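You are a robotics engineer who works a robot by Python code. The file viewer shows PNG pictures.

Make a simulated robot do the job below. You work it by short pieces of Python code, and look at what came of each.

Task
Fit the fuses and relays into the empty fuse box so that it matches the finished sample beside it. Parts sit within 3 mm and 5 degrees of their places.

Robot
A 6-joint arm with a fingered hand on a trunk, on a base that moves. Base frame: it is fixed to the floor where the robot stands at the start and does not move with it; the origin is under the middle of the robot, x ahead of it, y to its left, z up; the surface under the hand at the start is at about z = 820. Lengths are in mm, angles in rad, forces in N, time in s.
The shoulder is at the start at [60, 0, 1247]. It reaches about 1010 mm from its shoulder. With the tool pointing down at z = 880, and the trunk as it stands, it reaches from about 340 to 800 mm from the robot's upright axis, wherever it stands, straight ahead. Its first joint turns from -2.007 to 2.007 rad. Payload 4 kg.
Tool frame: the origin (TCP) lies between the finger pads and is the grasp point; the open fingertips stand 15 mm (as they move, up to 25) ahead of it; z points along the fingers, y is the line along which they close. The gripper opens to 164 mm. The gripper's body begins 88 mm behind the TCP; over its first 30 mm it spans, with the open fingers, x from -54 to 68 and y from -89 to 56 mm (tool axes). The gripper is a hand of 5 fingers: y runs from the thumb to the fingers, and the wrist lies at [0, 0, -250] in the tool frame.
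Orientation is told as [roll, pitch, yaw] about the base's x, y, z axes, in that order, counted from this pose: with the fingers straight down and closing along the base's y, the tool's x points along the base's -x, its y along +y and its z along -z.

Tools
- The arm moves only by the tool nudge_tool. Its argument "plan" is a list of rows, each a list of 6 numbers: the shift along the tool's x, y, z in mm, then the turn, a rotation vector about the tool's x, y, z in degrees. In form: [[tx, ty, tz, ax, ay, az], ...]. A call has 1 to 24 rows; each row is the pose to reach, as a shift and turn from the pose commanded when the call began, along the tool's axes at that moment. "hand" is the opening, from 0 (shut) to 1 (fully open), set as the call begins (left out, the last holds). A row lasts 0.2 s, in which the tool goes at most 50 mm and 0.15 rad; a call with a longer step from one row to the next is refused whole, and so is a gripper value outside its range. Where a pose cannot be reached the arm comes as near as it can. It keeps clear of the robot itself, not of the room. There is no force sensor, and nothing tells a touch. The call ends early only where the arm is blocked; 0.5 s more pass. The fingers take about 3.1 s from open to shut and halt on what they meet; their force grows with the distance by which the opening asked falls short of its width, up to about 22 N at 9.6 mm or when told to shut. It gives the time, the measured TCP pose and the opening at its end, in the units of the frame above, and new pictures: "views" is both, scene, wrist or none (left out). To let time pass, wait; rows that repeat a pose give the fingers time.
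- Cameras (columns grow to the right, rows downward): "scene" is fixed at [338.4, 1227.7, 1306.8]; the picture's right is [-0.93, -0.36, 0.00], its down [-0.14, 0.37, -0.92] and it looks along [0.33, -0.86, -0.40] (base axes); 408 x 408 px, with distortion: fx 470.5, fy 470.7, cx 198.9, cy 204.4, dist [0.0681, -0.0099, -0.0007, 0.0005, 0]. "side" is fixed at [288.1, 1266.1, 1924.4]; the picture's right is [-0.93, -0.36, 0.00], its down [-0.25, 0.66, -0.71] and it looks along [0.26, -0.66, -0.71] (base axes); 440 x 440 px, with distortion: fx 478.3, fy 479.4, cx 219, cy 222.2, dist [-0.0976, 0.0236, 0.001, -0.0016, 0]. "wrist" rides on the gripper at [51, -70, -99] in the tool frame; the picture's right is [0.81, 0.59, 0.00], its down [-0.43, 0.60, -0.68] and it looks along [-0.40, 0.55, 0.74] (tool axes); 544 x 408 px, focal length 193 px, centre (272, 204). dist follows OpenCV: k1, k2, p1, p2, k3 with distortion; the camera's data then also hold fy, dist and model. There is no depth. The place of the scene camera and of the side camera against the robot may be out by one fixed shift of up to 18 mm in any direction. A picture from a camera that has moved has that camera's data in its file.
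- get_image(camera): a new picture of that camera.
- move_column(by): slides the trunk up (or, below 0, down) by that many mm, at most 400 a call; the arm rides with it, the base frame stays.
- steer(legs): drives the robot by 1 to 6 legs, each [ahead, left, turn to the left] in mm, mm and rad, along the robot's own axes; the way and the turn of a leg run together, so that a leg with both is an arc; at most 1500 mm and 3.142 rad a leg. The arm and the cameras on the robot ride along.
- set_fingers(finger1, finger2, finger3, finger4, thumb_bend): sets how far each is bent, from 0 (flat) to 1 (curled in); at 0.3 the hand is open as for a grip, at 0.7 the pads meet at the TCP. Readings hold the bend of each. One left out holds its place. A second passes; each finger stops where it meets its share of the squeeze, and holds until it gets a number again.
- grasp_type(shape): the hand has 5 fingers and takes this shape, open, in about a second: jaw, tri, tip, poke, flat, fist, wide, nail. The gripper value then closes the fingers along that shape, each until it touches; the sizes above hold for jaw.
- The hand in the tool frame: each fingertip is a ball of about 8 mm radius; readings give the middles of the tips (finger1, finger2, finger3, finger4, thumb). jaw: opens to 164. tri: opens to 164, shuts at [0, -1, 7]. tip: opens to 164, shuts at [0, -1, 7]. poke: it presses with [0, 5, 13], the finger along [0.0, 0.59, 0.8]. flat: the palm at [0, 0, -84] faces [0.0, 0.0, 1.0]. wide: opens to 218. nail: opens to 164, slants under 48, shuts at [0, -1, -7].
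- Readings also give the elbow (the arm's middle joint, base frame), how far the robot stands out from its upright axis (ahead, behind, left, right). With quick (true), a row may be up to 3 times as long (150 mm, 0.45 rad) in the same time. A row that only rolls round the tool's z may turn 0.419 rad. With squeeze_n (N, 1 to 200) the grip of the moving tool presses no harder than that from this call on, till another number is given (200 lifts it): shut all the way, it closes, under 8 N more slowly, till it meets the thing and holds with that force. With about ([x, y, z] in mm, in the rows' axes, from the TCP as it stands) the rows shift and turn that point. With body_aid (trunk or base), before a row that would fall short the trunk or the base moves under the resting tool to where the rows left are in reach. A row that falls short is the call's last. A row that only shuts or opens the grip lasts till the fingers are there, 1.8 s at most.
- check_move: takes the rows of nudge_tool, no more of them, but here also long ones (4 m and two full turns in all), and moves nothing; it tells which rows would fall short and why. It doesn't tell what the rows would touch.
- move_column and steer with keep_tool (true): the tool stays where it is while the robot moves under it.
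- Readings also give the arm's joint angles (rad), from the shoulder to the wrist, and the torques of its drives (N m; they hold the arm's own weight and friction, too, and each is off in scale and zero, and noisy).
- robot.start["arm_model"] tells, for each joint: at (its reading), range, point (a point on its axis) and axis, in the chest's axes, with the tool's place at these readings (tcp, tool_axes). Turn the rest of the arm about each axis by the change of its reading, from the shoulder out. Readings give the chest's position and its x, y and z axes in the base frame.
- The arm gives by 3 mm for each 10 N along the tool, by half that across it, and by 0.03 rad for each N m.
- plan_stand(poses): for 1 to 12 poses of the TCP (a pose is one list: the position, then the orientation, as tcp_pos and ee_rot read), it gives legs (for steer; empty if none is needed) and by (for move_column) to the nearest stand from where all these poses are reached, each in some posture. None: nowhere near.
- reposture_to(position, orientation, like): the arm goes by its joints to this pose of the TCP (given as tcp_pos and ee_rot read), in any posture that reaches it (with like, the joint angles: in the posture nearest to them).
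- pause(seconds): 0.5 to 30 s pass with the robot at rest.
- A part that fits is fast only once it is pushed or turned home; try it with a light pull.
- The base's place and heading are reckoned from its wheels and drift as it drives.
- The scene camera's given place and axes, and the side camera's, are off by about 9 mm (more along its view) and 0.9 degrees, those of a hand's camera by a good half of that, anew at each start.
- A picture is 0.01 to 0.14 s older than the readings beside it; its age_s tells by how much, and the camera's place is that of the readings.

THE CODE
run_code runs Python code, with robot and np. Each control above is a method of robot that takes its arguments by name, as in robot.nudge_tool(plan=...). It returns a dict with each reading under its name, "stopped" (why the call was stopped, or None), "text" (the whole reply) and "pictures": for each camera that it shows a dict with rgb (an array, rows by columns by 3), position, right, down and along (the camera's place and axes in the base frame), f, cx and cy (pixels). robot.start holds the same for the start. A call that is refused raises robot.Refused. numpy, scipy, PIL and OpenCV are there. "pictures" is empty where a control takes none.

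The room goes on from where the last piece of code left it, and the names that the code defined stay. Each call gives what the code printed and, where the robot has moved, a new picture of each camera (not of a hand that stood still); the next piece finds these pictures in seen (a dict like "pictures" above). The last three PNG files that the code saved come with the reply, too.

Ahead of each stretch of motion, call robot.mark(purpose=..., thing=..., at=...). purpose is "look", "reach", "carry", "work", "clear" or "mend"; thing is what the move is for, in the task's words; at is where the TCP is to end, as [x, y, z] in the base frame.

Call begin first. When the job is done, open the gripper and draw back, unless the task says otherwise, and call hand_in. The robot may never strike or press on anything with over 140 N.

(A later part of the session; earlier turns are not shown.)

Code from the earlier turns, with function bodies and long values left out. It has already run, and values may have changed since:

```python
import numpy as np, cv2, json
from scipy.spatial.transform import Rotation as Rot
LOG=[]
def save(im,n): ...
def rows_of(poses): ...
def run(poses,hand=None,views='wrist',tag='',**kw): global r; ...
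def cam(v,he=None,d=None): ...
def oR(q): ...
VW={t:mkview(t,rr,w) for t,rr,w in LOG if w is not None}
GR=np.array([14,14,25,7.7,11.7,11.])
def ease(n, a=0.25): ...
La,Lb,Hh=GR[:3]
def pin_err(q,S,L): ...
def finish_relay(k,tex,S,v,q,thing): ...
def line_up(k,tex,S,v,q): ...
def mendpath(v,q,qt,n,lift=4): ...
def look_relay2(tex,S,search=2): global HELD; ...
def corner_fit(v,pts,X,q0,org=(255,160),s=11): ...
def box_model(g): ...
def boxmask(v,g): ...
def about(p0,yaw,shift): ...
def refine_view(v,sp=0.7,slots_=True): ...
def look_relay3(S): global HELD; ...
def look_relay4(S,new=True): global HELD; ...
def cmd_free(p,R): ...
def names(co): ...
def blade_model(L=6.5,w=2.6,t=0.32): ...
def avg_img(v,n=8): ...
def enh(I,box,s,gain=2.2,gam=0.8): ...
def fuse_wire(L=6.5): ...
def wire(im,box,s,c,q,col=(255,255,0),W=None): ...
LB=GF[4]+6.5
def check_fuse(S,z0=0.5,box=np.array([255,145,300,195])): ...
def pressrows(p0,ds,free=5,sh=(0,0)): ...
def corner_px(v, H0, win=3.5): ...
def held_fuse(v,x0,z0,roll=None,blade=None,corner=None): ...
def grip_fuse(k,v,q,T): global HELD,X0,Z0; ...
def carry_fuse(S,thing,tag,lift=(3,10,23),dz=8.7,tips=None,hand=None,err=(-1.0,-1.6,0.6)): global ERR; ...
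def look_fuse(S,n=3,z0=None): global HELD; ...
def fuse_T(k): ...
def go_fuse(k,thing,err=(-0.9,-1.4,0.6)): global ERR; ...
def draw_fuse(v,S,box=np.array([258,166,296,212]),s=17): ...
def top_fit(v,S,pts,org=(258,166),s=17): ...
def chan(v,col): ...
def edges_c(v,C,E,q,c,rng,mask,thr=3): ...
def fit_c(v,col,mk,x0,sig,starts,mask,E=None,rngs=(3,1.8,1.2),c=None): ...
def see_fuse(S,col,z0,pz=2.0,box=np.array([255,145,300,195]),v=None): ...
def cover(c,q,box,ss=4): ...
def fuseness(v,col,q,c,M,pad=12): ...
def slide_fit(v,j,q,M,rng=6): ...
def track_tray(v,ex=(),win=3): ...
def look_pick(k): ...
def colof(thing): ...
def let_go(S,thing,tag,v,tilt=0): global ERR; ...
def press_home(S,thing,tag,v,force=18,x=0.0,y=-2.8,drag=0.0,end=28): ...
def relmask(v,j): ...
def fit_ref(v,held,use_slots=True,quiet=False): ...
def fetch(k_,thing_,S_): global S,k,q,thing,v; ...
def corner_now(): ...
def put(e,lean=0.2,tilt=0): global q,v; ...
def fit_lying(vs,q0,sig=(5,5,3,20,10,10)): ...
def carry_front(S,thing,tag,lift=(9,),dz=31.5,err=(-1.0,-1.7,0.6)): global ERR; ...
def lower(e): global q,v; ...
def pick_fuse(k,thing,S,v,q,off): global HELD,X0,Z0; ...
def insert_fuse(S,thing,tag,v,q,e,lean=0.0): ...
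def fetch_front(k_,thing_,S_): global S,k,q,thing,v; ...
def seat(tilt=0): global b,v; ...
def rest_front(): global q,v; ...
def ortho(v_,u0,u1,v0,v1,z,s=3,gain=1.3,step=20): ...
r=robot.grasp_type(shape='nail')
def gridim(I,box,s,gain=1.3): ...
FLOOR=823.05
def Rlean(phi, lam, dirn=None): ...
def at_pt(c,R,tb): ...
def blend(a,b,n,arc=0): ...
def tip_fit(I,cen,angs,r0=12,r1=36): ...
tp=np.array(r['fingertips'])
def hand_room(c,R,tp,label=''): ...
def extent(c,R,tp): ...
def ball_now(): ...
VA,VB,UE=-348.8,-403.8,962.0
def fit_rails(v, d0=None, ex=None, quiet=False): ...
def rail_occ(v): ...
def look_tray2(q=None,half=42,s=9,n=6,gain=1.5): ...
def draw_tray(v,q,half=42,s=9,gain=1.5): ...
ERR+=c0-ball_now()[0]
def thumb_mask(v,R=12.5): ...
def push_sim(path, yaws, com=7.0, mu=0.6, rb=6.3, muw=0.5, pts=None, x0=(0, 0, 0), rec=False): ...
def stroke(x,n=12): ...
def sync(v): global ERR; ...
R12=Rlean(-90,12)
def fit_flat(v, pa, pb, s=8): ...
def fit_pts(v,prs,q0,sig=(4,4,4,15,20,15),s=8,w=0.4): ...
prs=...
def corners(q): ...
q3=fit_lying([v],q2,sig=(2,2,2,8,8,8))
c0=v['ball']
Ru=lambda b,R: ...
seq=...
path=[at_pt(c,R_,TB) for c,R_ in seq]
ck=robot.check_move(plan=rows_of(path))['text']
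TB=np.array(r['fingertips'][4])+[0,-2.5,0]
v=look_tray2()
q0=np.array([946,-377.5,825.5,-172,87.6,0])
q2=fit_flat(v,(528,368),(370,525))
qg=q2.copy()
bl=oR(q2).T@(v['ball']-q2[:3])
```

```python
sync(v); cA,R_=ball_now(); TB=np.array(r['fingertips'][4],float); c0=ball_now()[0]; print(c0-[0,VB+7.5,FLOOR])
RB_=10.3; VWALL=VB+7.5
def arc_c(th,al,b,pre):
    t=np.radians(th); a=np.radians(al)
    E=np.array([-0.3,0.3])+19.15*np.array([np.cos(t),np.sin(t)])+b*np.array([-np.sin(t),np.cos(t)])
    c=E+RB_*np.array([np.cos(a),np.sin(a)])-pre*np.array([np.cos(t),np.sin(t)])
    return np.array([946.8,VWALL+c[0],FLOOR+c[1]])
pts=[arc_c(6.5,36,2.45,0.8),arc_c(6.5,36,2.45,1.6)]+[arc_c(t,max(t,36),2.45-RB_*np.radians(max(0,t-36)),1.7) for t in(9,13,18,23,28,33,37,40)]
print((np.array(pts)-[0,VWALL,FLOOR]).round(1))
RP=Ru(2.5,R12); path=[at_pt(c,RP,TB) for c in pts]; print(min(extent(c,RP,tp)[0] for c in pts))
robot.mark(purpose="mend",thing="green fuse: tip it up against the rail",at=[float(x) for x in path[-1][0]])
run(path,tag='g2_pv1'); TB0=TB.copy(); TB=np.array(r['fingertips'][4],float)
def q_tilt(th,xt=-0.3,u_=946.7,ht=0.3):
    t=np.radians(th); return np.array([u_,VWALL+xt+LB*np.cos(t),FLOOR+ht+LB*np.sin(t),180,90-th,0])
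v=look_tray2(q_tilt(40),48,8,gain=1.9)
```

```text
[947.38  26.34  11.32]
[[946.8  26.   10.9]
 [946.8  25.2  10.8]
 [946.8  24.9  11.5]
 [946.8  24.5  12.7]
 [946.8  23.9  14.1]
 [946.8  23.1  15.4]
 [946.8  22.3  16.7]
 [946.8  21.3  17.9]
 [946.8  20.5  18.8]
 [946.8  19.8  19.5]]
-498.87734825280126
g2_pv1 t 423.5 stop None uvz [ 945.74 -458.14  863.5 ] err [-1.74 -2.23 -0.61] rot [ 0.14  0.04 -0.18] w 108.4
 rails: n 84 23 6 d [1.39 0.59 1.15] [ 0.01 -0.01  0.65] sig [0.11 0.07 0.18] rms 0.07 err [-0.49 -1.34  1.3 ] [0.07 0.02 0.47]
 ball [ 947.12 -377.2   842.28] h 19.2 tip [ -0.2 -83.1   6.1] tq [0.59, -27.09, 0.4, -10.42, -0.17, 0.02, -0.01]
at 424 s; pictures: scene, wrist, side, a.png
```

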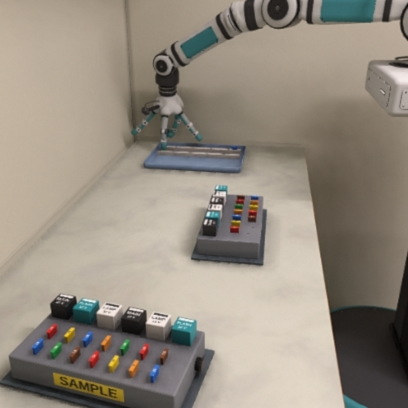

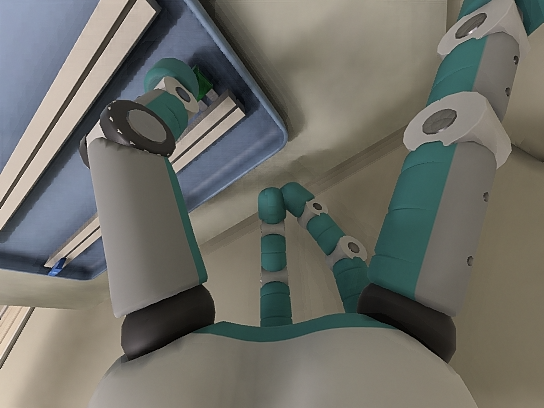

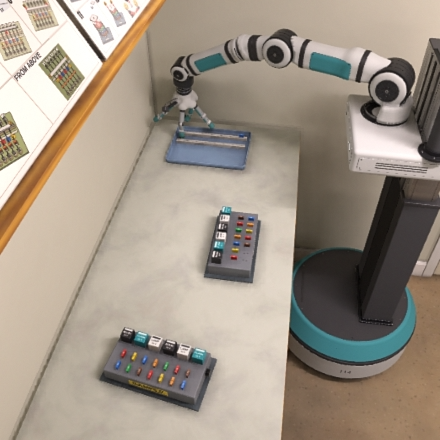

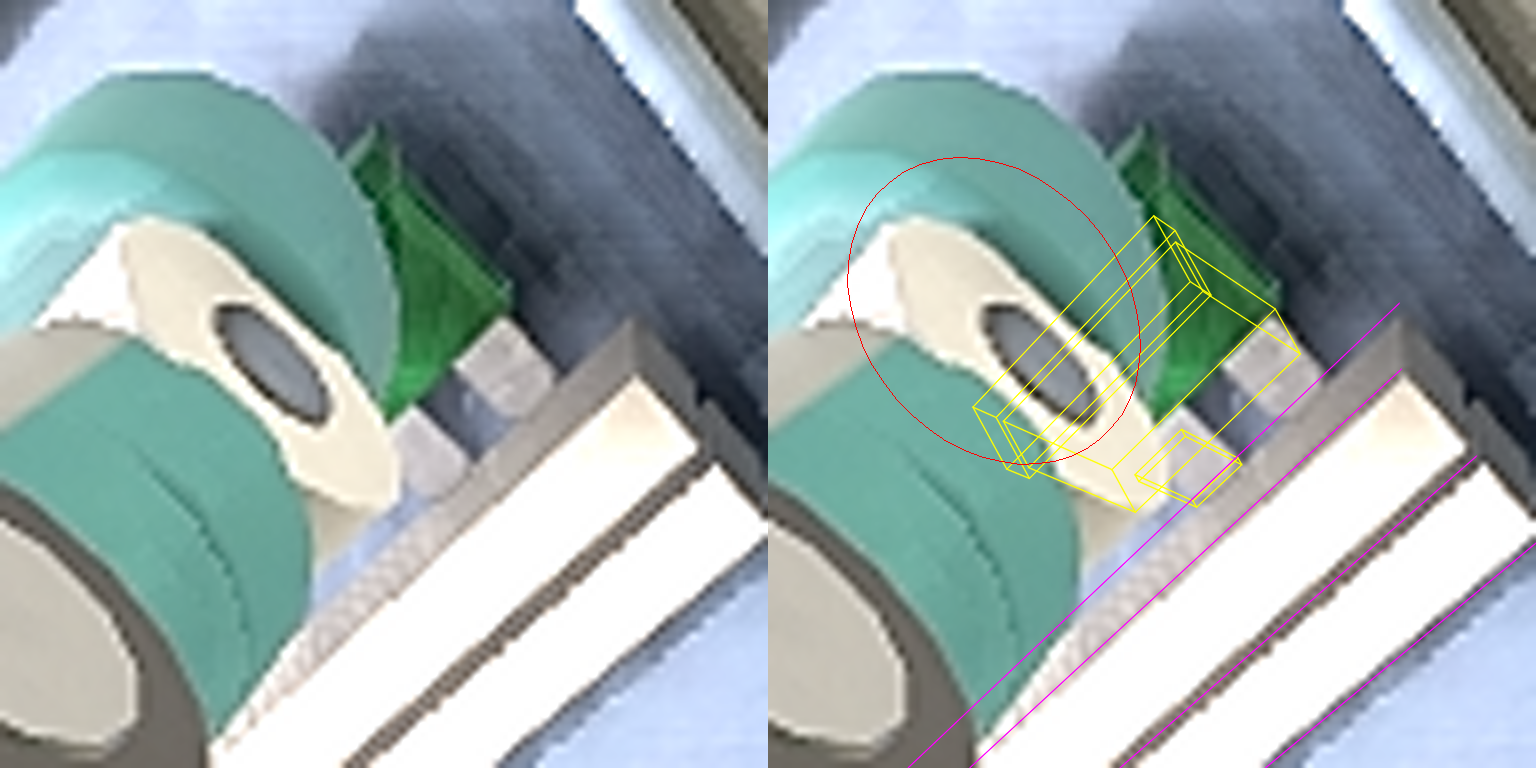

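```python
v['occ']=v['occ']|thumb_mask(v)
q2=fit_lying([v],qg,sig=(2,2,.2,6,.5,.5)); corners(q2); print(q2-qg); draw_tray(v,q2,48,8,gain=1.9)
save(np.hstack([ortho(VW['g2_pu3'],925,975,-410,-355,FLOOR+2,s=12,gain=1.5,step=5),ortho(v,925,975,-410,-355,FLOOR+2,s=12,gain=1.5,step=5)]),'b.png')
print(La,Lb,Hh,GR)
for tag,rr,pic in LOG:
    if tag.endswith(('_c','_l')) or tag in('wA_t1','tB_t','wB_t','bA_t'): t=np.array(rr['fingertips']); print(tag,rr['gripper_width'],'gap',round((t[1,1]+t[2,1])/2-t[4,1],1),t[[1,2,4]].tolist())
```

```text
[ 946.6  -378.04  825.48 -179.41   87.55    0.55] 24 0.07980288803980233 [0.18 0.13 0.2  1.24 0.5  0.5 ]
   cap +l [ 955.91 -377.78    0.04]
   cap -l [ 937.32 -378.08   -0.07]
   body +l [ 955.72 -390.24    0.11]
   body -l [ 937.92 -390.53   -0.  ]
   tip +l [ 954.31 -396.84    1.67]
   tip -l [ 939.52 -397.08    1.58]
[-0.03 -0.29  0.   -1.04  0.   -0.  ]
13.712490122051053 13.754990014817212 24.78185354459442 [13.71 13.75 24.78  6.67 11.14 10.64]
wA_c 27.1 gap 36.4 [[8.6, 17.5, 4.7], [-8.1, 17.2, 4.8], [0.3, -19.1, 5.8]]
wA_t1 26.7 gap 37.2 [[12.3, 15.7, 6.6], [-11.1, 15.8, 6.0], [0.2, -21.4, 6.2]]
tB_c 28.9 gap 38.0 [[10.8, 17.7, 6.9], [-9.8, 17.0, 5.7], [-0.1, -20.7, 5.4]]
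tB_t 28.8 gap 38.4 [[12.4, 17.1, 6.1], [-10.9, 16.5, 5.5], [-1.1, -21.6, 6.1]]
tA_c 29.6 gap 37.0 [[8.9, 17.5, 5.8], [-10.2, 17.5, 5.2], [-0.4, -19.5, 5.5]]
wB_c 27.8 gap 37.8 [[10.6, 18.2, 5.2], [-11.0, 17.7, 5.9], [-0.7, -19.9, 5.8]]
wB_t 27.9 gap 38.6 [[11.0, 17.6, 5.3], [-11.5, 16.9, 5.9], [-0.7, -21.3, 5.9]]
bA_c 29.1 gap 38.2 [[9.2, 15.5, 6.0], [-8.5, 17.3, 4.8], [0.1, -21.8, 5.1]]
bA_t 28.8 gap 36.8 [[11.4, 15.2, 6.8], [-10.9, 14.9, 4.7], [0.1, -21.8, 5.1]]
bB_c 30.0 gap 36.7 [[9.0, 17.2, 4.9], [-8.6, 17.0, 4.7], [-0.5, -19.6, 5.6]]
n1_c 2.5 gap 14.0 [[6.0, 8.1, 7.0], [-5.0, 7.8, 7.2], [0.2, -6.0, 5.3]]
n1_l 2.5 gap 13.4 [[6.0, 8.1, 7.0], [-6.3, 6.8, 7.0], [0.2, -6.0, 5.3]]
r1_c 0.0 gap 16.6 [[6.5, 7.9, 8.2], [-6.1, 8.1, 8.8], [-0.6, -8.6, 5.9]]
r1_l 0.3 gap 16.6 [[6.5, 7.9, 8.2], [-6.1, 8.1, 8.8], [-0.6, -8.6, 5.9]]
g1_l 6.7 gap 15.2 [[6.8, 8.2, 6.1], [-6.6, 7.9, 6.5], [0.3, -7.2, 5.8]]
o2_l 8.0 gap 16.2 [[7.3, 7.5, 4.5], [-5.4, 9.0, 6.8], [-0.3, -7.9, 4.9]]
b3_l 5.7 gap 16.4 [[6.3, 7.8, 6.3], [-6.6, 7.9, 5.8], [-0.5, -8.6, 6.0]]
y2_l 6.2 gap 17.7 [[6.9, 8.2, 6.4], [-7.4, 9.0, 5.9], [0.4, -9.1, 6.8]]
r3_l 7.2 gap 16.4 [[5.6, 7.2, 5.2], [-7.4, 6.5, 5.4], [0.2, -9.6, 5.1]]
b2_l 10.0 gap 14.9 [[6.1, 6.8, 5.2], [-6.2, 7.0, 5.6], [-0.6, -8.0, 4.4]]
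o1_l 6.9 gap 15.3 [[6.4, 7.8, 5.0], [-5.7, 7.8, 6.1], [0.2, -7.5, 4.2]]
y1_l 7.4 gap 16.2 [[6.7, 8.2, 5.4], [-7.4, 7.7, 6.0], [-0.5, -8.2, 5.7]]
r2_l 5.7 gap 16.8 [[6.7, 7.0, 6.2], [-6.0, 7.4, 5.8], [0.1, -9.6, 6.4]]
n2_l 6.7 gap 15.8 [[7.2, 8.9, 6.1], [-6.7, 7.8, 6.3], [-0.2, -7.4, 5.6]]
at 424 s; pictures: a.png, b.png
```

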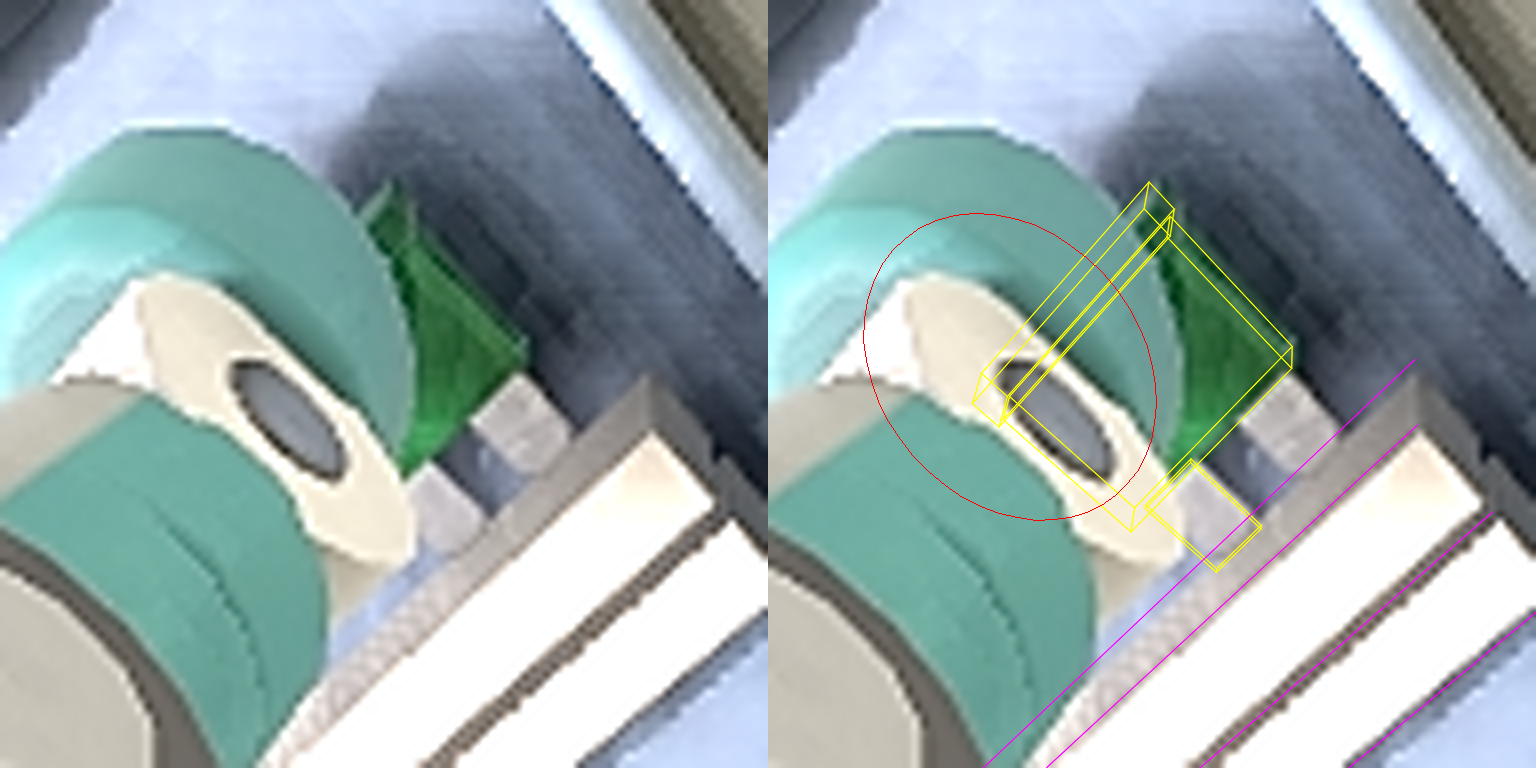

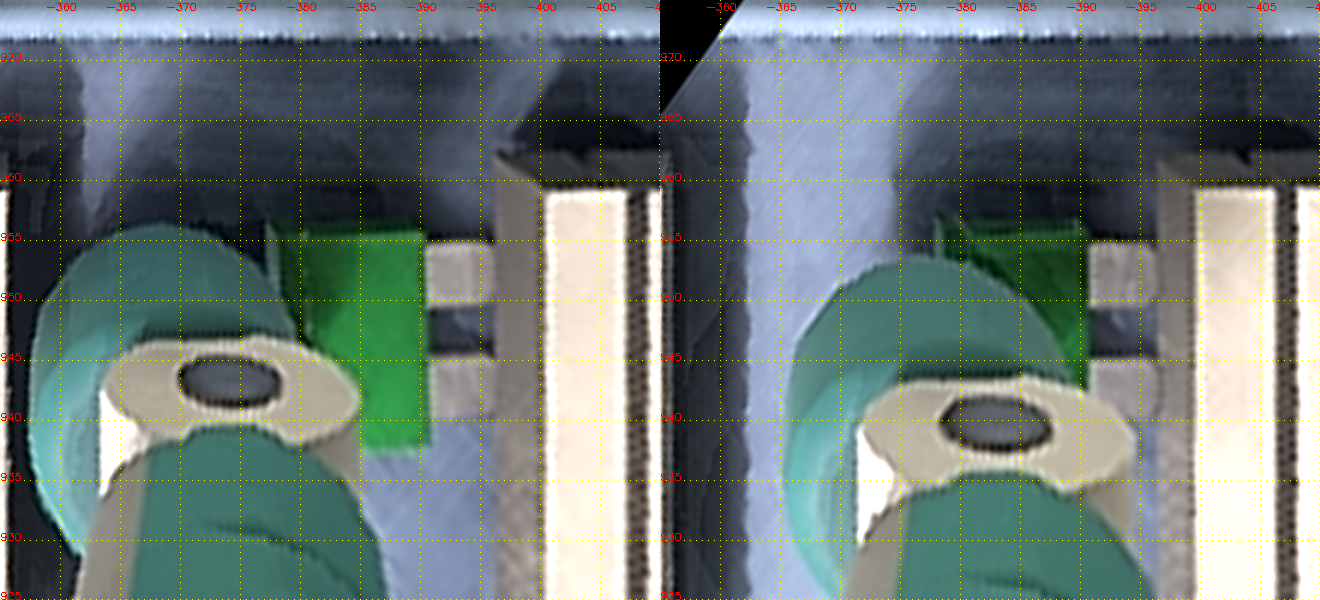

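```python
v['avg']=np.mean([robot.get_image(camera='wrist')['pictures']['wrist']['rgb'] for _ in range(16)],0).astype(np.float32); v['img']=v['avg']
box=np.array([185,55,230,115]); im=enh(v['avg'],box,10,2.6); c=cam(v)
W2=fuse_wire()+[(a*[-1,1,1],b*[-1,1,1]) for a,b in fuse_wire()[-12:]]
save(np.vstack([np.hstack([im,wire(im,box,10,c,q2,W=W2),wire(im,box,10,c,q_tilt(12,-0.1),W=W2)]),np.hstack([wire(im,box,10,c,q_tilt(t,-0.1),W=W2) for t in(17,22,28)])]),'a.png')
```

```text
at 424 s; pictures: a.png
```

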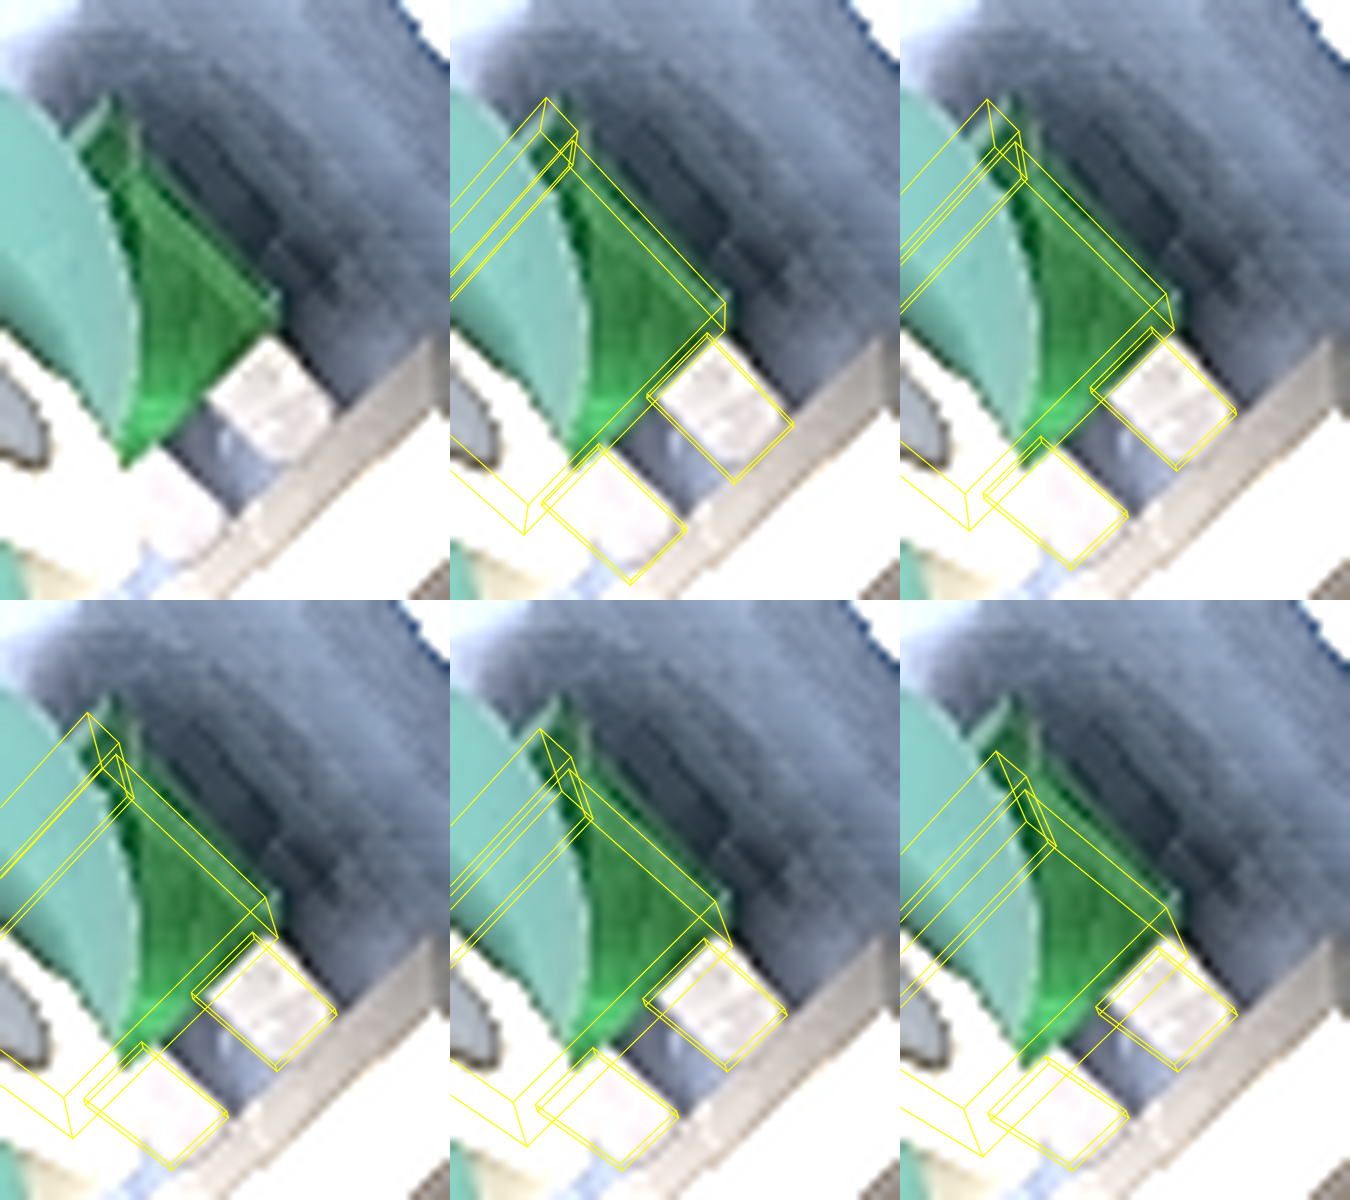

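```python
def pivot_sim(C,Lam,gam=2,mu=1.3,R=10.3,th0=6.5,off=(0,0),hold=1.5,k=2.0,dt=0.01):
    # C: thumb centre per row (x from the wall, h), Lam: hand roll per row; the fuse turns about its blade tips
    C=np.array(C,float)+off; Lam=np.radians(Lam); th=np.radians(th0); P0=np.array([-0.3,0.3]); out=[]; n=len(C)
    for i in range(n-1+int(hold/0.2)):
        a,b=min(i,n-1),min(i+1,n-1); vc=(C[b]-C[a])/0.2; om=-(Lam[b]-Lam[a])/0.2
        for s_ in np.arange(0,0.2,dt):
            c=C[a]+vc*s_-P0; ax=np.array([np.cos(th),np.sin(th)]); up=np.array([-ax[1],ax[0]]); loc=np.array([c@ax,c@up])
            cl=np.array([np.clip(loc[0],6.5,19.15),np.clip(loc[1],-2.45,2.45)]); d=np.linalg.norm(cl-loc); de=R-d; Tg=-0.017*12*np.cos(th); E=cl[0]*ax+cl[1]*up
            if de>0:
                nn=(E-c)/d; tt=np.array([-nn[1],nn[0]]); N=k*de; vE=np.array([-E[1],E[0]]); vb=vc@tt+om*d
                f=lambda w:Tg+N*(nn@vE)-N*np.clip((w*(vE@tt)-vb)/(gam*de),-mu,mu)*(tt@vE)-(0.02+k*dt*(nn@vE)**2)*w
                lo,hi=-30,30
                for _ in range(30):
                    m=(lo+hi)/2
                    if f(m)>0: lo=m
                    else: hi=m
                w=m
            else: w=max(Tg/0.02,-1.5)
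            th=np.clip(th+w*dt,np.radians(6.5),np.radians(85))
        out.append((np.degrees(th),np.degrees(np.arctan2(c[1],c[0])),de))
    return np.array(out)
C1=(np.array(pts)-[0,VWALL,FLOOR])[:,1:]-[0.4,0]
for g_ in(0.3,0.7,1.5,3,6): print('first try, creep',g_,pivot_sim(C1,np.full(len(C1),12.),gam=g_)[[5,8,-1],0].round(0))
def plan1(pre,h0,psis,lams):
    D=29.4-pre; return [(-0.3+D*np.cos(np.radians(p_)),0.3+D*np.sin(np.radians(p_))) for p_ in psis],np.array(lams,float)
for name,(psis,lams) in {'A':([18,19.5,22,25,28,31,33,34],[12,16,23.5,31,38.5,46,53,57]),'B':([18,22,27,32,36,39,41,42],[12,16,23.5,31,38.5,46,53,57]),'C':([18,23,30,37,43,47,49,50],[12,16,23.5,31,38.5,46,53,57])}.items():
    print(name)
    for pre in(0.6,1.5,2.5):
        Cc,Ll=plan1(pre,9,psis,lams); print('  pre',pre,[pivot_sim(Cc,Ll,gam=g_,hold=2)[[6,-1],0].round(0).tolist() for g_ in(0.7,1.5,3,6)])
```

```text
first try, creep 0.3 [27. 38. 38.]
first try, creep 0.7 [26. 37. 37.]
first try, creep 1.5 [24. 34. 30.]
first try, creep 3 [19. 27. 21.]
first try, creep 6 [16. 23.  6.]
A
  pre 0.6 [[51.0, 51.0], [51.0, 51.0], [51.0, 51.0], [51.0, 51.0]]
  pre 1.5 [[51.0, 53.0], [51.0, 55.0], [51.0, 55.0], [52.0, 55.0]]
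  pre 2.5 [[47.0, 52.0], [47.0, 57.0], [46.0, 59.0], [41.0, 35.0]]
B
  pre 0.6 [[58.0, 58.0], [59.0, 59.0], [59.0, 59.0], [59.0, 59.0]]
  pre 1.5 [[63.0, 63.0], [63.0, 63.0], [63.0, 63.0], [63.0, 63.0]]
  pre 2.5 [[59.0, 65.0], [60.0, 67.0], [61.0, 67.0], [59.0, 67.0]]
C
  pre 0.6 [[66.0, 67.0], [66.0, 67.0], [66.0, 67.0], [67.0, 67.0]]
  pre 1.5 [[71.0, 71.0], [71.0, 71.0], [71.0, 71.0], [71.0, 71.0]]
  pre 2.5 [[73.0, 75.0], [74.0, 75.0], [74.0, 75.0], [74.0, 75.0]]
at 424 s; pictures: none, as the robot has not moved
```

```python
sync(v)
psis=[18,20.5,24,28,32,35.5,38.5,40.5,41.6,42]; lams=[12,15,21,27,33,39,45,50.5,54.5,56]
Cc,Ll=plan1(1.6,9,psis,lams); Cc=np.array(Cc); Cc[0,1]-=0.3
for off in[(0,0),(1,0),(-1,0),(0,1),(0,-1)]: print(off,[pivot_sim(Cc,Ll,gam=g_,hold=2,off=off)[-1,0].round(0) for g_ in(1.5,3,6)])
rowsC=[(22,19,12),(26.5,16.5,12),(27.8,12.5,12),(27.4,9.6,12)]+[(c[0],c[1],l) for c,l in zip(Cc,Ll)]
seq=[(np.array([947.0,VWALL+x,FLOOR+h]),Ru(2.5,Rlean(-90,l))) for x,h,l in rowsC]
print([np.round(extent(c,R_,tp)).tolist() for c,R_ in seq])
path=[at_pt(c,R_,TB) for c,R_ in seq]; ck=robot.check_move(plan=rows_of(path))['text']; print(ck[:100]); assert ck.startswith('every')
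robot.mark(purpose="mend",thing="green fuse: tip it up against the rail",at=[float(x) for x in path[-1][0]])
run(path,tag='g2_pv2'); TB=np.array(r['fingertips'][4],float)
v=look_tray2(q_tilt(62,u_=947),48,8,gain=1.9); print(v['ball']-[0,VWALL,FLOOR],Cc[-1])
```

```text
(0, 0) [np.float64(64.0), np.float64(64.0), np.float64(64.0)]
(1, 0) [np.float64(59.0), np.float64(59.0), np.float64(59.0)]
(-1, 0) [np.float64(68.0), np.float64(68.0), np.float64(68.0)]
(0, 1) [np.float64(62.0), np.float64(62.0), np.float64(62.0)]
(0, -1) [np.float64(64.0), np.float64(65.0), np.float64(65.0)]
[[-497.0, 1071.0, 29.0], [-492.0, 1071.0, 26.0], [-491.0, 1071.0, 22.0], [-491.0, 1071.0, 19.0], [-493.0, 1071.0, 18.0], [-490.0, 1071.0, 22.0], [-483.0, 1071.0, 28.0], [-475.0, 1071.0, 33.0], [-467.0, 1070.0, 38.0], [-459.0, 1070.0, 42.0], [-452.0, 1070.0, 46.0], [-445.0, 1070.0, 49.0], [-440.0, 1070.0, 50.0], [-438.0, 1070.0, 50.0]]
every row is in reach
fingertips at the last pose, as now bent (base frame): [[1117.0, -148.0, 894.0
g2_pv2 t 427.3 stop None uvz [ 943.14 -417.49  914.5 ] err [-2.07 -1.45  1.71] rot [-0.04  0.04  0.21] w 108.4
 rails: n 74 11 9 d [ 0.91  1.72 -0.66] [-0.    0.01  0.56] sig [0.11 0.13 0.15] rms 0.09 err [-1.01  0.23  0.65] [-0.09  0.03  0.73]
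 ball [ 946.58 -374.49  841.12] h 18.1 tip [ -0.2 -83.1   6.1] tq [0.47, -27.17, 0.36, -8.8, -0.84, 0.58, -0.01]
[946.58  21.81  18.07] [20.36 18.9 ]
at 427 s; pictures: scene, wrist, side, a.png
```

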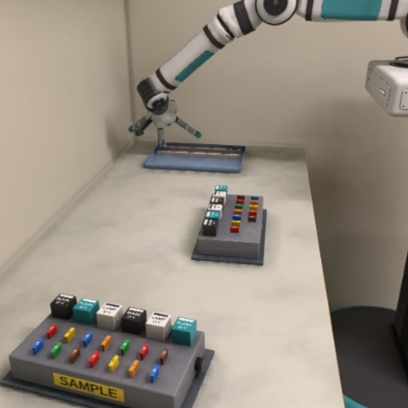

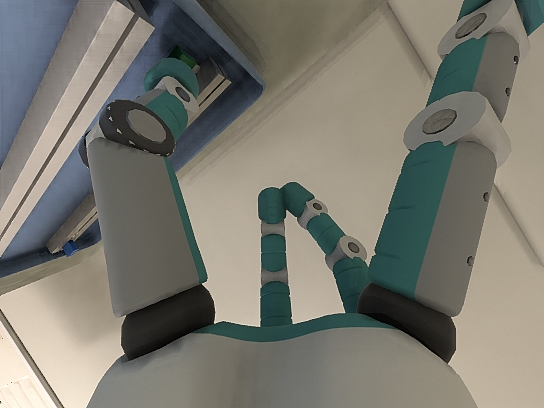

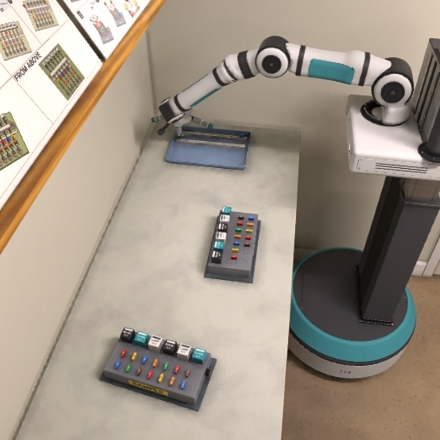

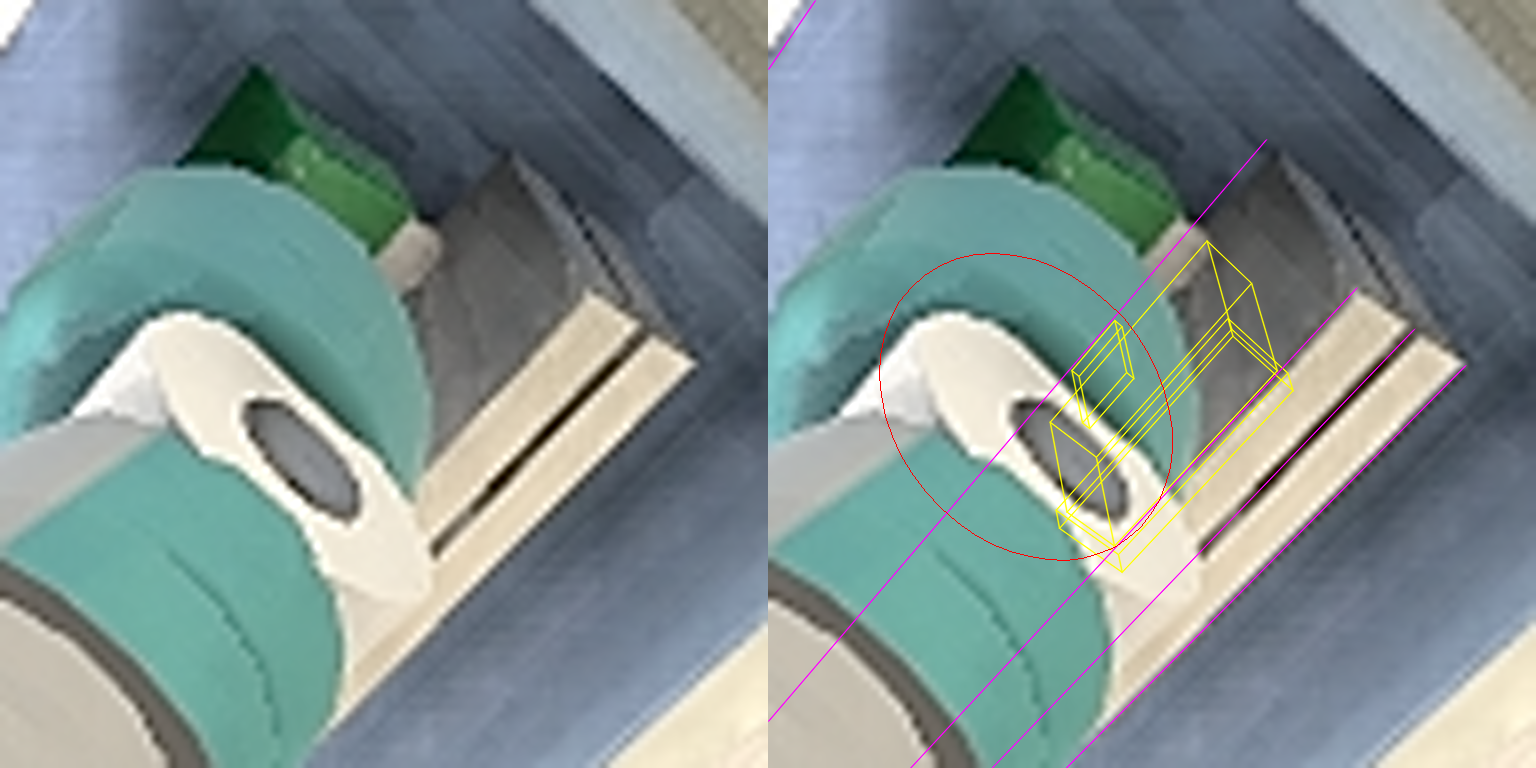

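```python
def side_avg(n=10): return np.mean([robot.get_image(camera='side')['pictures']['side']['rgb'] for _ in range(n)],0).astype(np.float32)
v['occ']=v['occ']|thumb_mask(v)
save(np.hstack([wire(enh(v['img'],v['box'],6,2.2),v['box'],6,cam(v),q_,W=W2) for q_ in(q2,q_tilt(15,u_=947))]),'b.png')
SIDE0=side_avg(); sync(v); ERR[1]-=0.7
c0=v['ball']-[0,VWALL,FLOOR]; rowsC=[]
for s_ in ease(8,0.25): rowsC.append((c0[1]+(28.3-c0[1])*s_,c0[2]+(13.0-c0[2])*s_**2,56-44*s_))
rowsC+=[(27.8,11.0,12),(26.6,10.7,12),(25.7,10.7,12)]
seq=[(np.array([947.0,VWALL+x,FLOOR+h]),Ru(2.5,Rlean(-90,l))) for x,h,l in rowsC]
path=[at_pt(c,R_,TB) for c,R_ in seq]; print(np.round(rowsC,1).tolist(),min(extent(c,R_,tp)[0] for c,R_ in seq))
robot.mark(purpose="mend",thing="green fuse: tip it up against the rail",at=[float(x) for x in path[-1][0]])
run(path,tag='g2_pv3'); TB=np.array(r['fingertips'][4],float)
v=look_tray2(q2,48,8,gain=1.9); print(v['ball']-[0,VWALL,FLOOR]); v['occ']=v['occ']|thumb_mask(v)
q2=fit_lying([v],q2,sig=(2,2,.2,6,.5,.5)); corners(q2); draw_tray(v,q2,48,8,gain=1.9); SIDE1=side_avg()
def tray_shift(A,B):
    # image shift of the tray's near rim in the side camera, in mm along v
    a,b=A[156:172,178:240].mean((1,2)),B[156:172,178:240].mean((1,2)); a=(a-a.mean())/a.std(); b=(b-b.mean())/b.std(); g_=np.gradient((a+b)/2)
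    return -(g_@(b-a))/(g_@g_)/0.17
print('tray moved toward +v',tray_shift(SIDE0,SIDE1))
```

```text
[[22.1, 18.1, 54.2], [22.9, 17.9, 48.7], [24.0, 17.5, 41.3], [25.1, 16.8, 34.0], [26.1, 15.8, 26.7], [27.2, 14.6, 19.3], [28.0, 13.4, 13.8], [28.3, 13.0, 12.0], [27.8, 11.0, 12.0], [26.6, 10.7, 12.0], [25.7, 10.7, 12.0]] -493.0224648250391
g2_pv3 t 430.7 stop None uvz [ 946.07 -452.07  855.8 ] err [-1.7 -2.  -0.6] rot [-0.15 -0.02 -0.25] w 109.5
 rails: n 73 23 9 d [0.9  1.02 1.21] [ 0.   -0.02  0.61] sig [0.1  0.07 0.18] rms 0.06 err [-0.91 -1.03  1.24] [-0.17 -0.03  0.37]
 ball [ 946.6  -368.26  833.31] h 10.3 tip [ -0.8 -86.1   6.3] tq [0.29, -27.94, 0.45, -9.92, -0.35, -0.12, 0.03]
[946.6   28.04  10.26]
[ 947.   -377.93  825.45 -179.71   87.51    0.6 ] 31 0.10665930297696574 [0.14 0.07 0.2  0.52 0.5  0.5 ]
   cap +l [ 956.31 -377.72    0.02]
   cap -l [ 937.71 -377.94   -0.11]
   body +l [ 956.06 -390.18    0.07]
   body -l [ 938.26 -390.39   -0.05]
   tip +l [ 954.62 -396.77    1.63]
   tip -l [ 939.83 -396.94    1.53]
tray moved toward +v 0.27697912
at 431 s; pictures: scene, wrist, side, b.png, a.png
```

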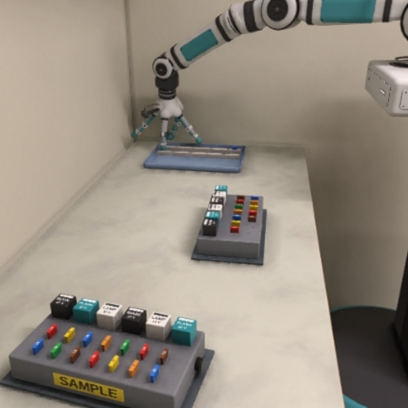

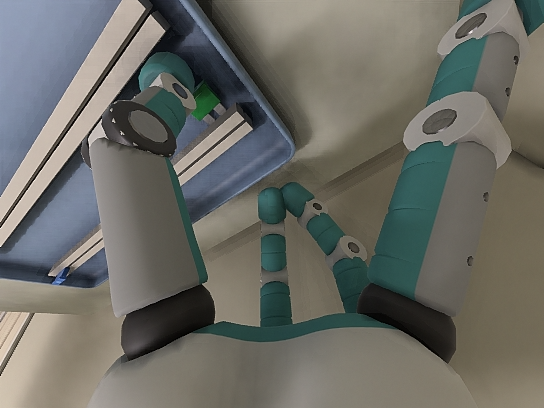

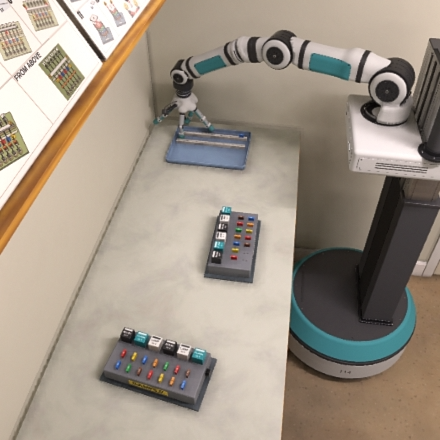

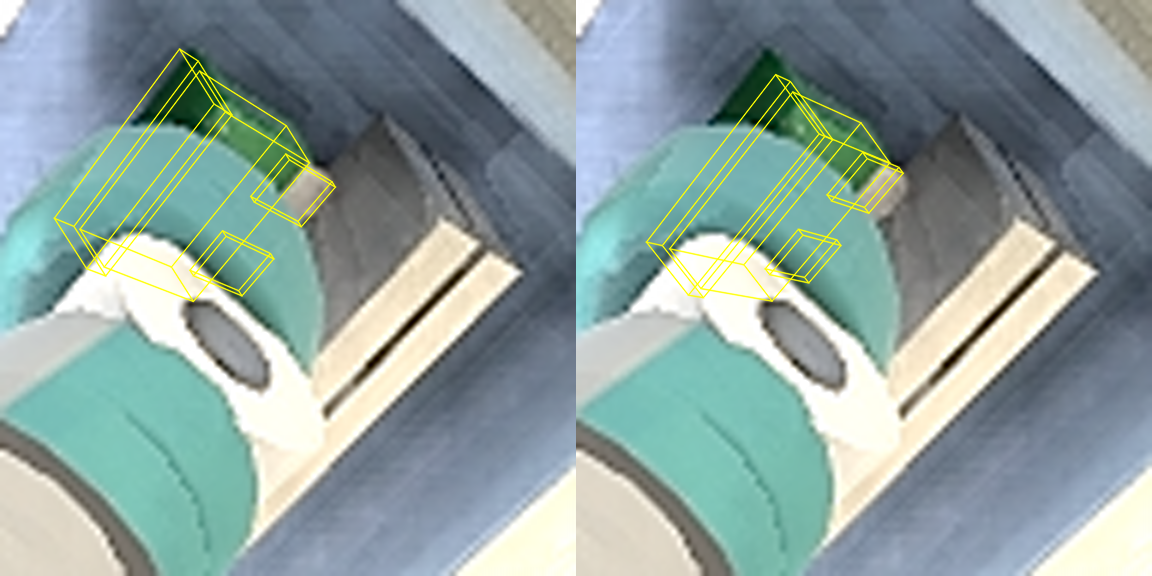

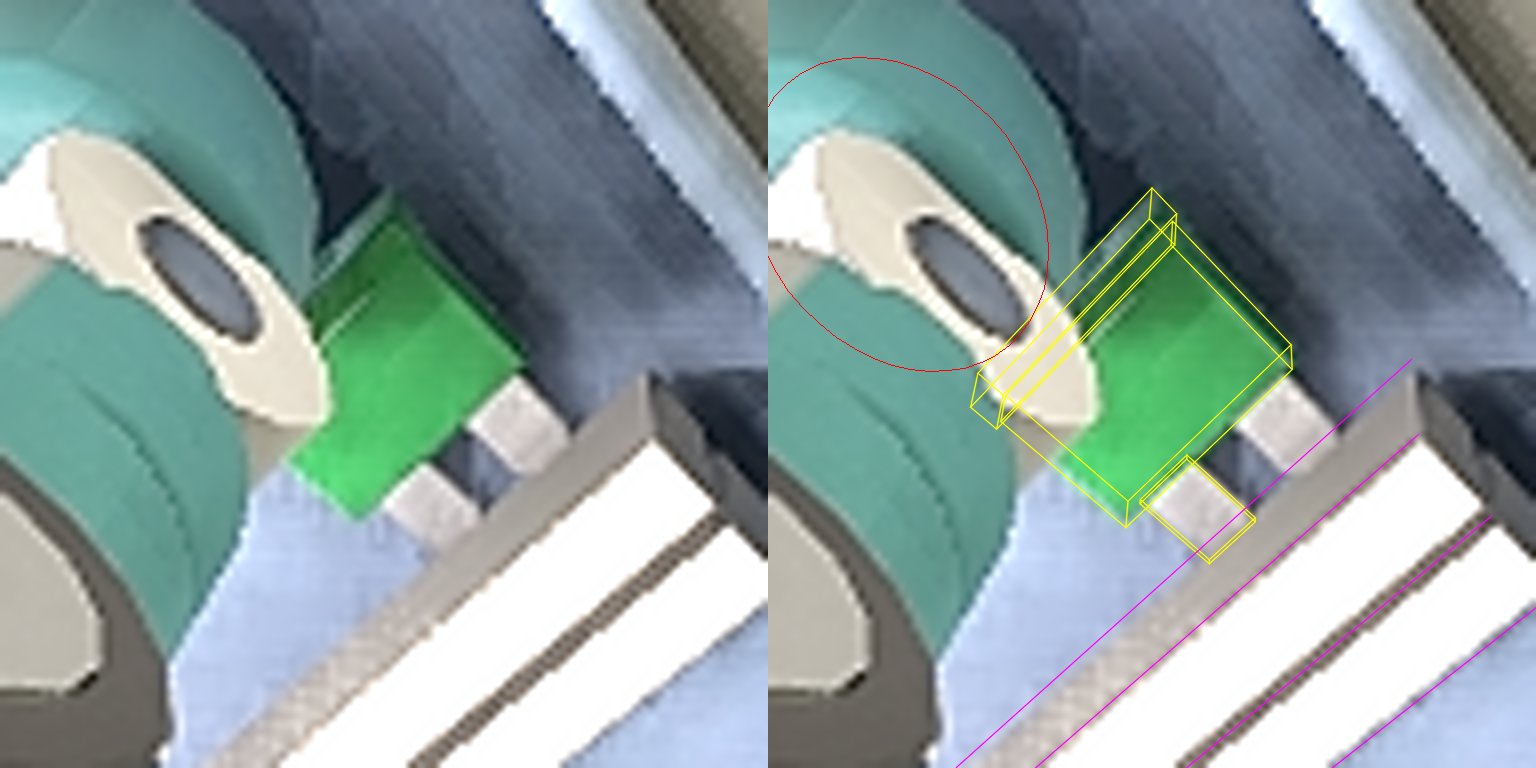

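```python
sync(v); TB=np.array([-0.2,-83.1,6.1]); print(ball_now()[0]-[0,VWALL,FLOOR])
OFF=np.array([0,0.5,2.45])
def pv_rows(rowsC,u_=947.2): return [(np.array([u_,VWALL+x,FLOOR+h])+OFF,Ru(2.5,Rlean(-90,l))) for x,h,l in rowsC]
seq=pv_rows([(24.4,9.3,12),(23.3,9.6,12.5),(23.0,10.1,16),(22.8,10.7,20),(22.5,11.3,24.5),(22.2,11.9,29),(21.9,12.4,33.5),(21.7,12.8,37)])
path=[at_pt(c,R_,TB) for c,R_ in seq]; print(min(extent(c,R_,tp)[0] for c,R_ in seq))
robot.mark(purpose="mend",thing="green fuse: tip it up against the rail",at=[float(x) for x in path[-1][0]])
run(path,tag='g2_pv4'); TB0=TB.copy(); TB=np.array(r['fingertips'][4],float)+[0,0,2.5]
v=look_tray2(q_tilt(28,u_=947),48,8,gain=1.9); print('true centre',v['ball']-[0,VWALL,FLOOR]); TB=TB0; SIDE2=side_avg(); print('tray',tray_shift(SIDE1,SIDE2))
bx=v['box']+[20,-0,-10,-30]; im=enh(v['img'],bx,7,2.3)
save(np.hstack([im]+[wire(im,bx,7,cam(v),q_,W=W2) for q_ in(q2,q_tilt(28,u_=947))]),'b.png')
```

```text
[947.16  25.14  11.11]
-494.393724485416
g2_pv4 t 432.8 stop None uvz [ 945.29 -437.24  894.2 ] err [-1.14 -1.55  2.05] rot [-0.18  0.09  0.15] w 108.5
 rails: n 81 20 9 d [0.66 1.21 0.14] [0.   0.06 0.53] sig [0.11 0.1  0.13] rms 0.09 err [-0.63 -0.44  1.62] [-0.21  0.17  0.69]
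 ball [ 947.77 -375.28  836.85] h 13.8 tip [  0.4 -82.9   6.1] tq [-0.22, -26.79, 0.24, -9.73, -0.55, 0.3, 0.02]
true centre [947.77  21.02  13.8 ]
tray -0.09338035
at 433 s; pictures: scene, wrist, side, a.png, b.png
```

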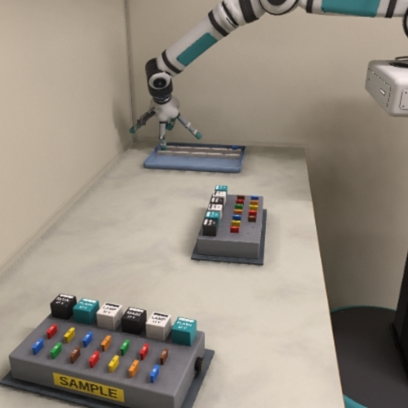

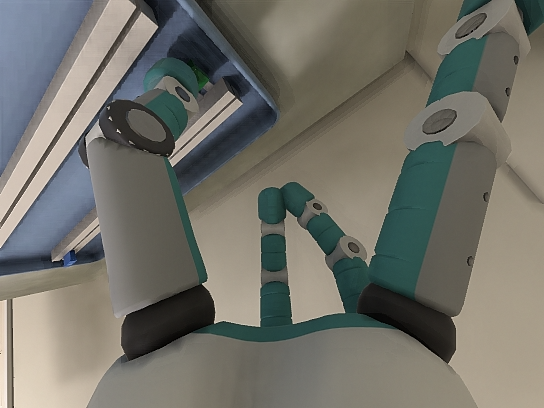

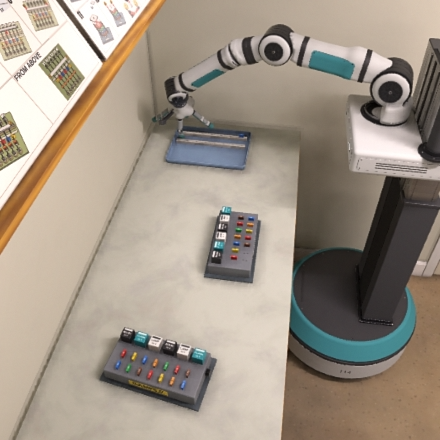

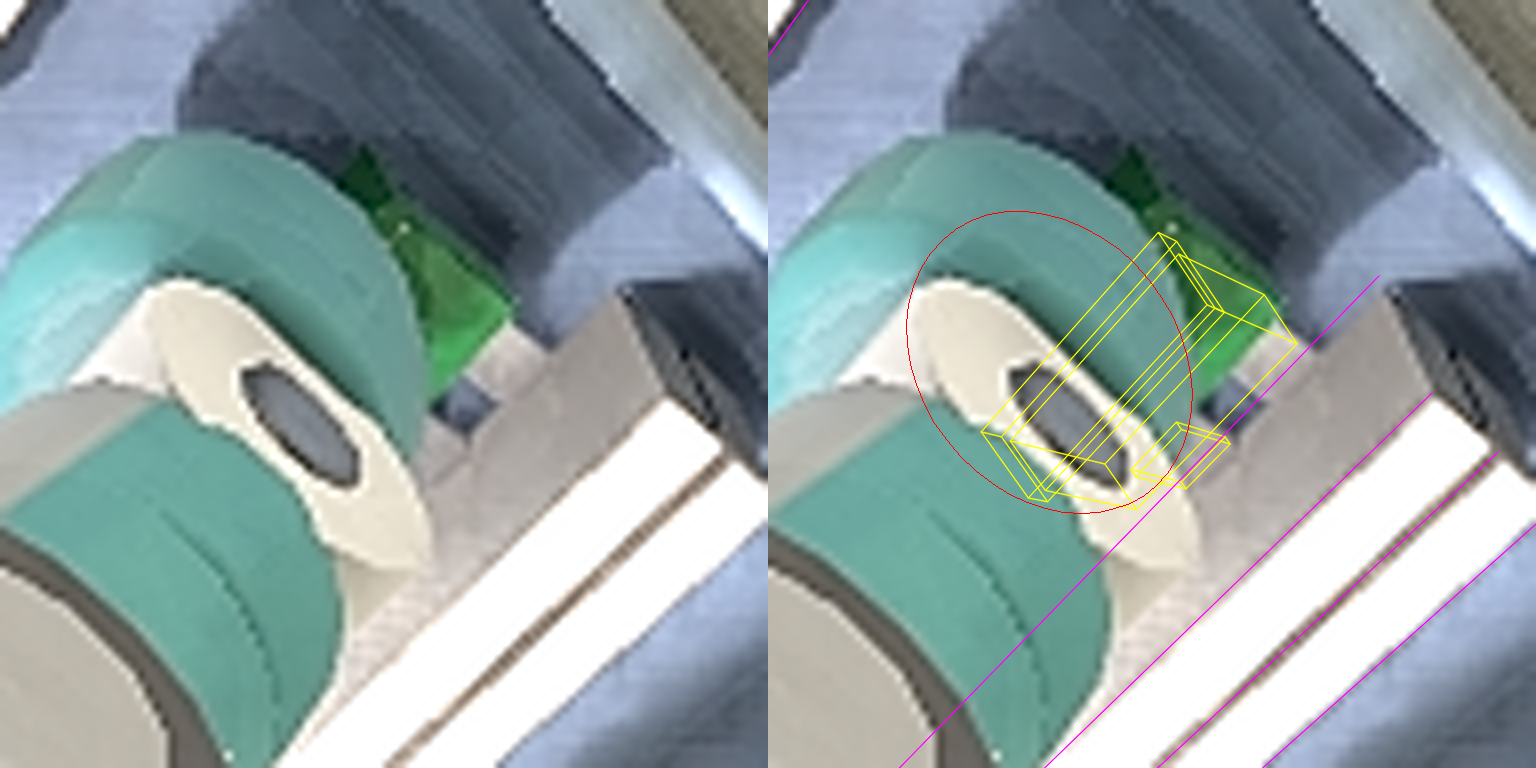

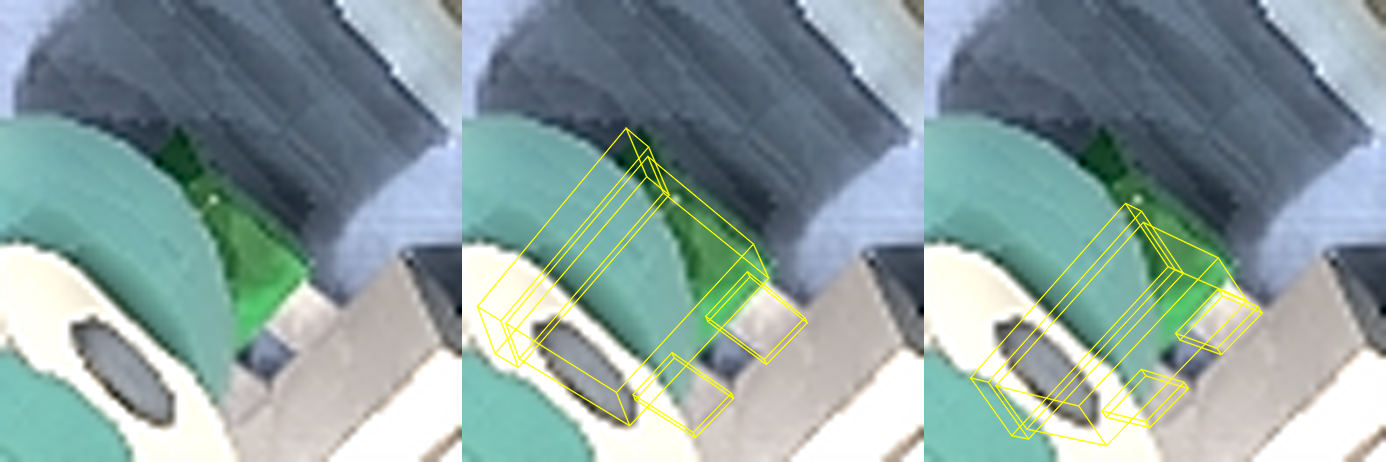

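```python
v['avg']=np.mean([robot.get_image(camera='wrist')['pictures']['wrist']['rgb'] for _ in range(16)],0).astype(np.float32); v['img']=v['avg']
box=np.array([182,52,228,106]); im=enh(v['avg'],box,10,2.8); c=cam(v)
qs=[q2,q2+[0,-1,0,0,0,0],q2+[0.5,-1.5,0,0,0,0],q_tilt(10,-1.3,947.3),q_tilt(14,-1.3,947.3)]
ims=[im]+[wire(im,box,10,c,q_,W=W2) for q_ in qs]
save(np.vstack([np.hstack(ims[:3]),np.hstack(ims[3:])]),'a.png')
save(np.hstack([ortho(VW[t],930,970,-405,-370,FLOOR+1.8,s=12,gain=1.9,step=5) for t in('g2_pv1','g2_pv3','g2_pv4')]),'b.png')
```

```text
at 433 s; pictures: a.png, b.png
```

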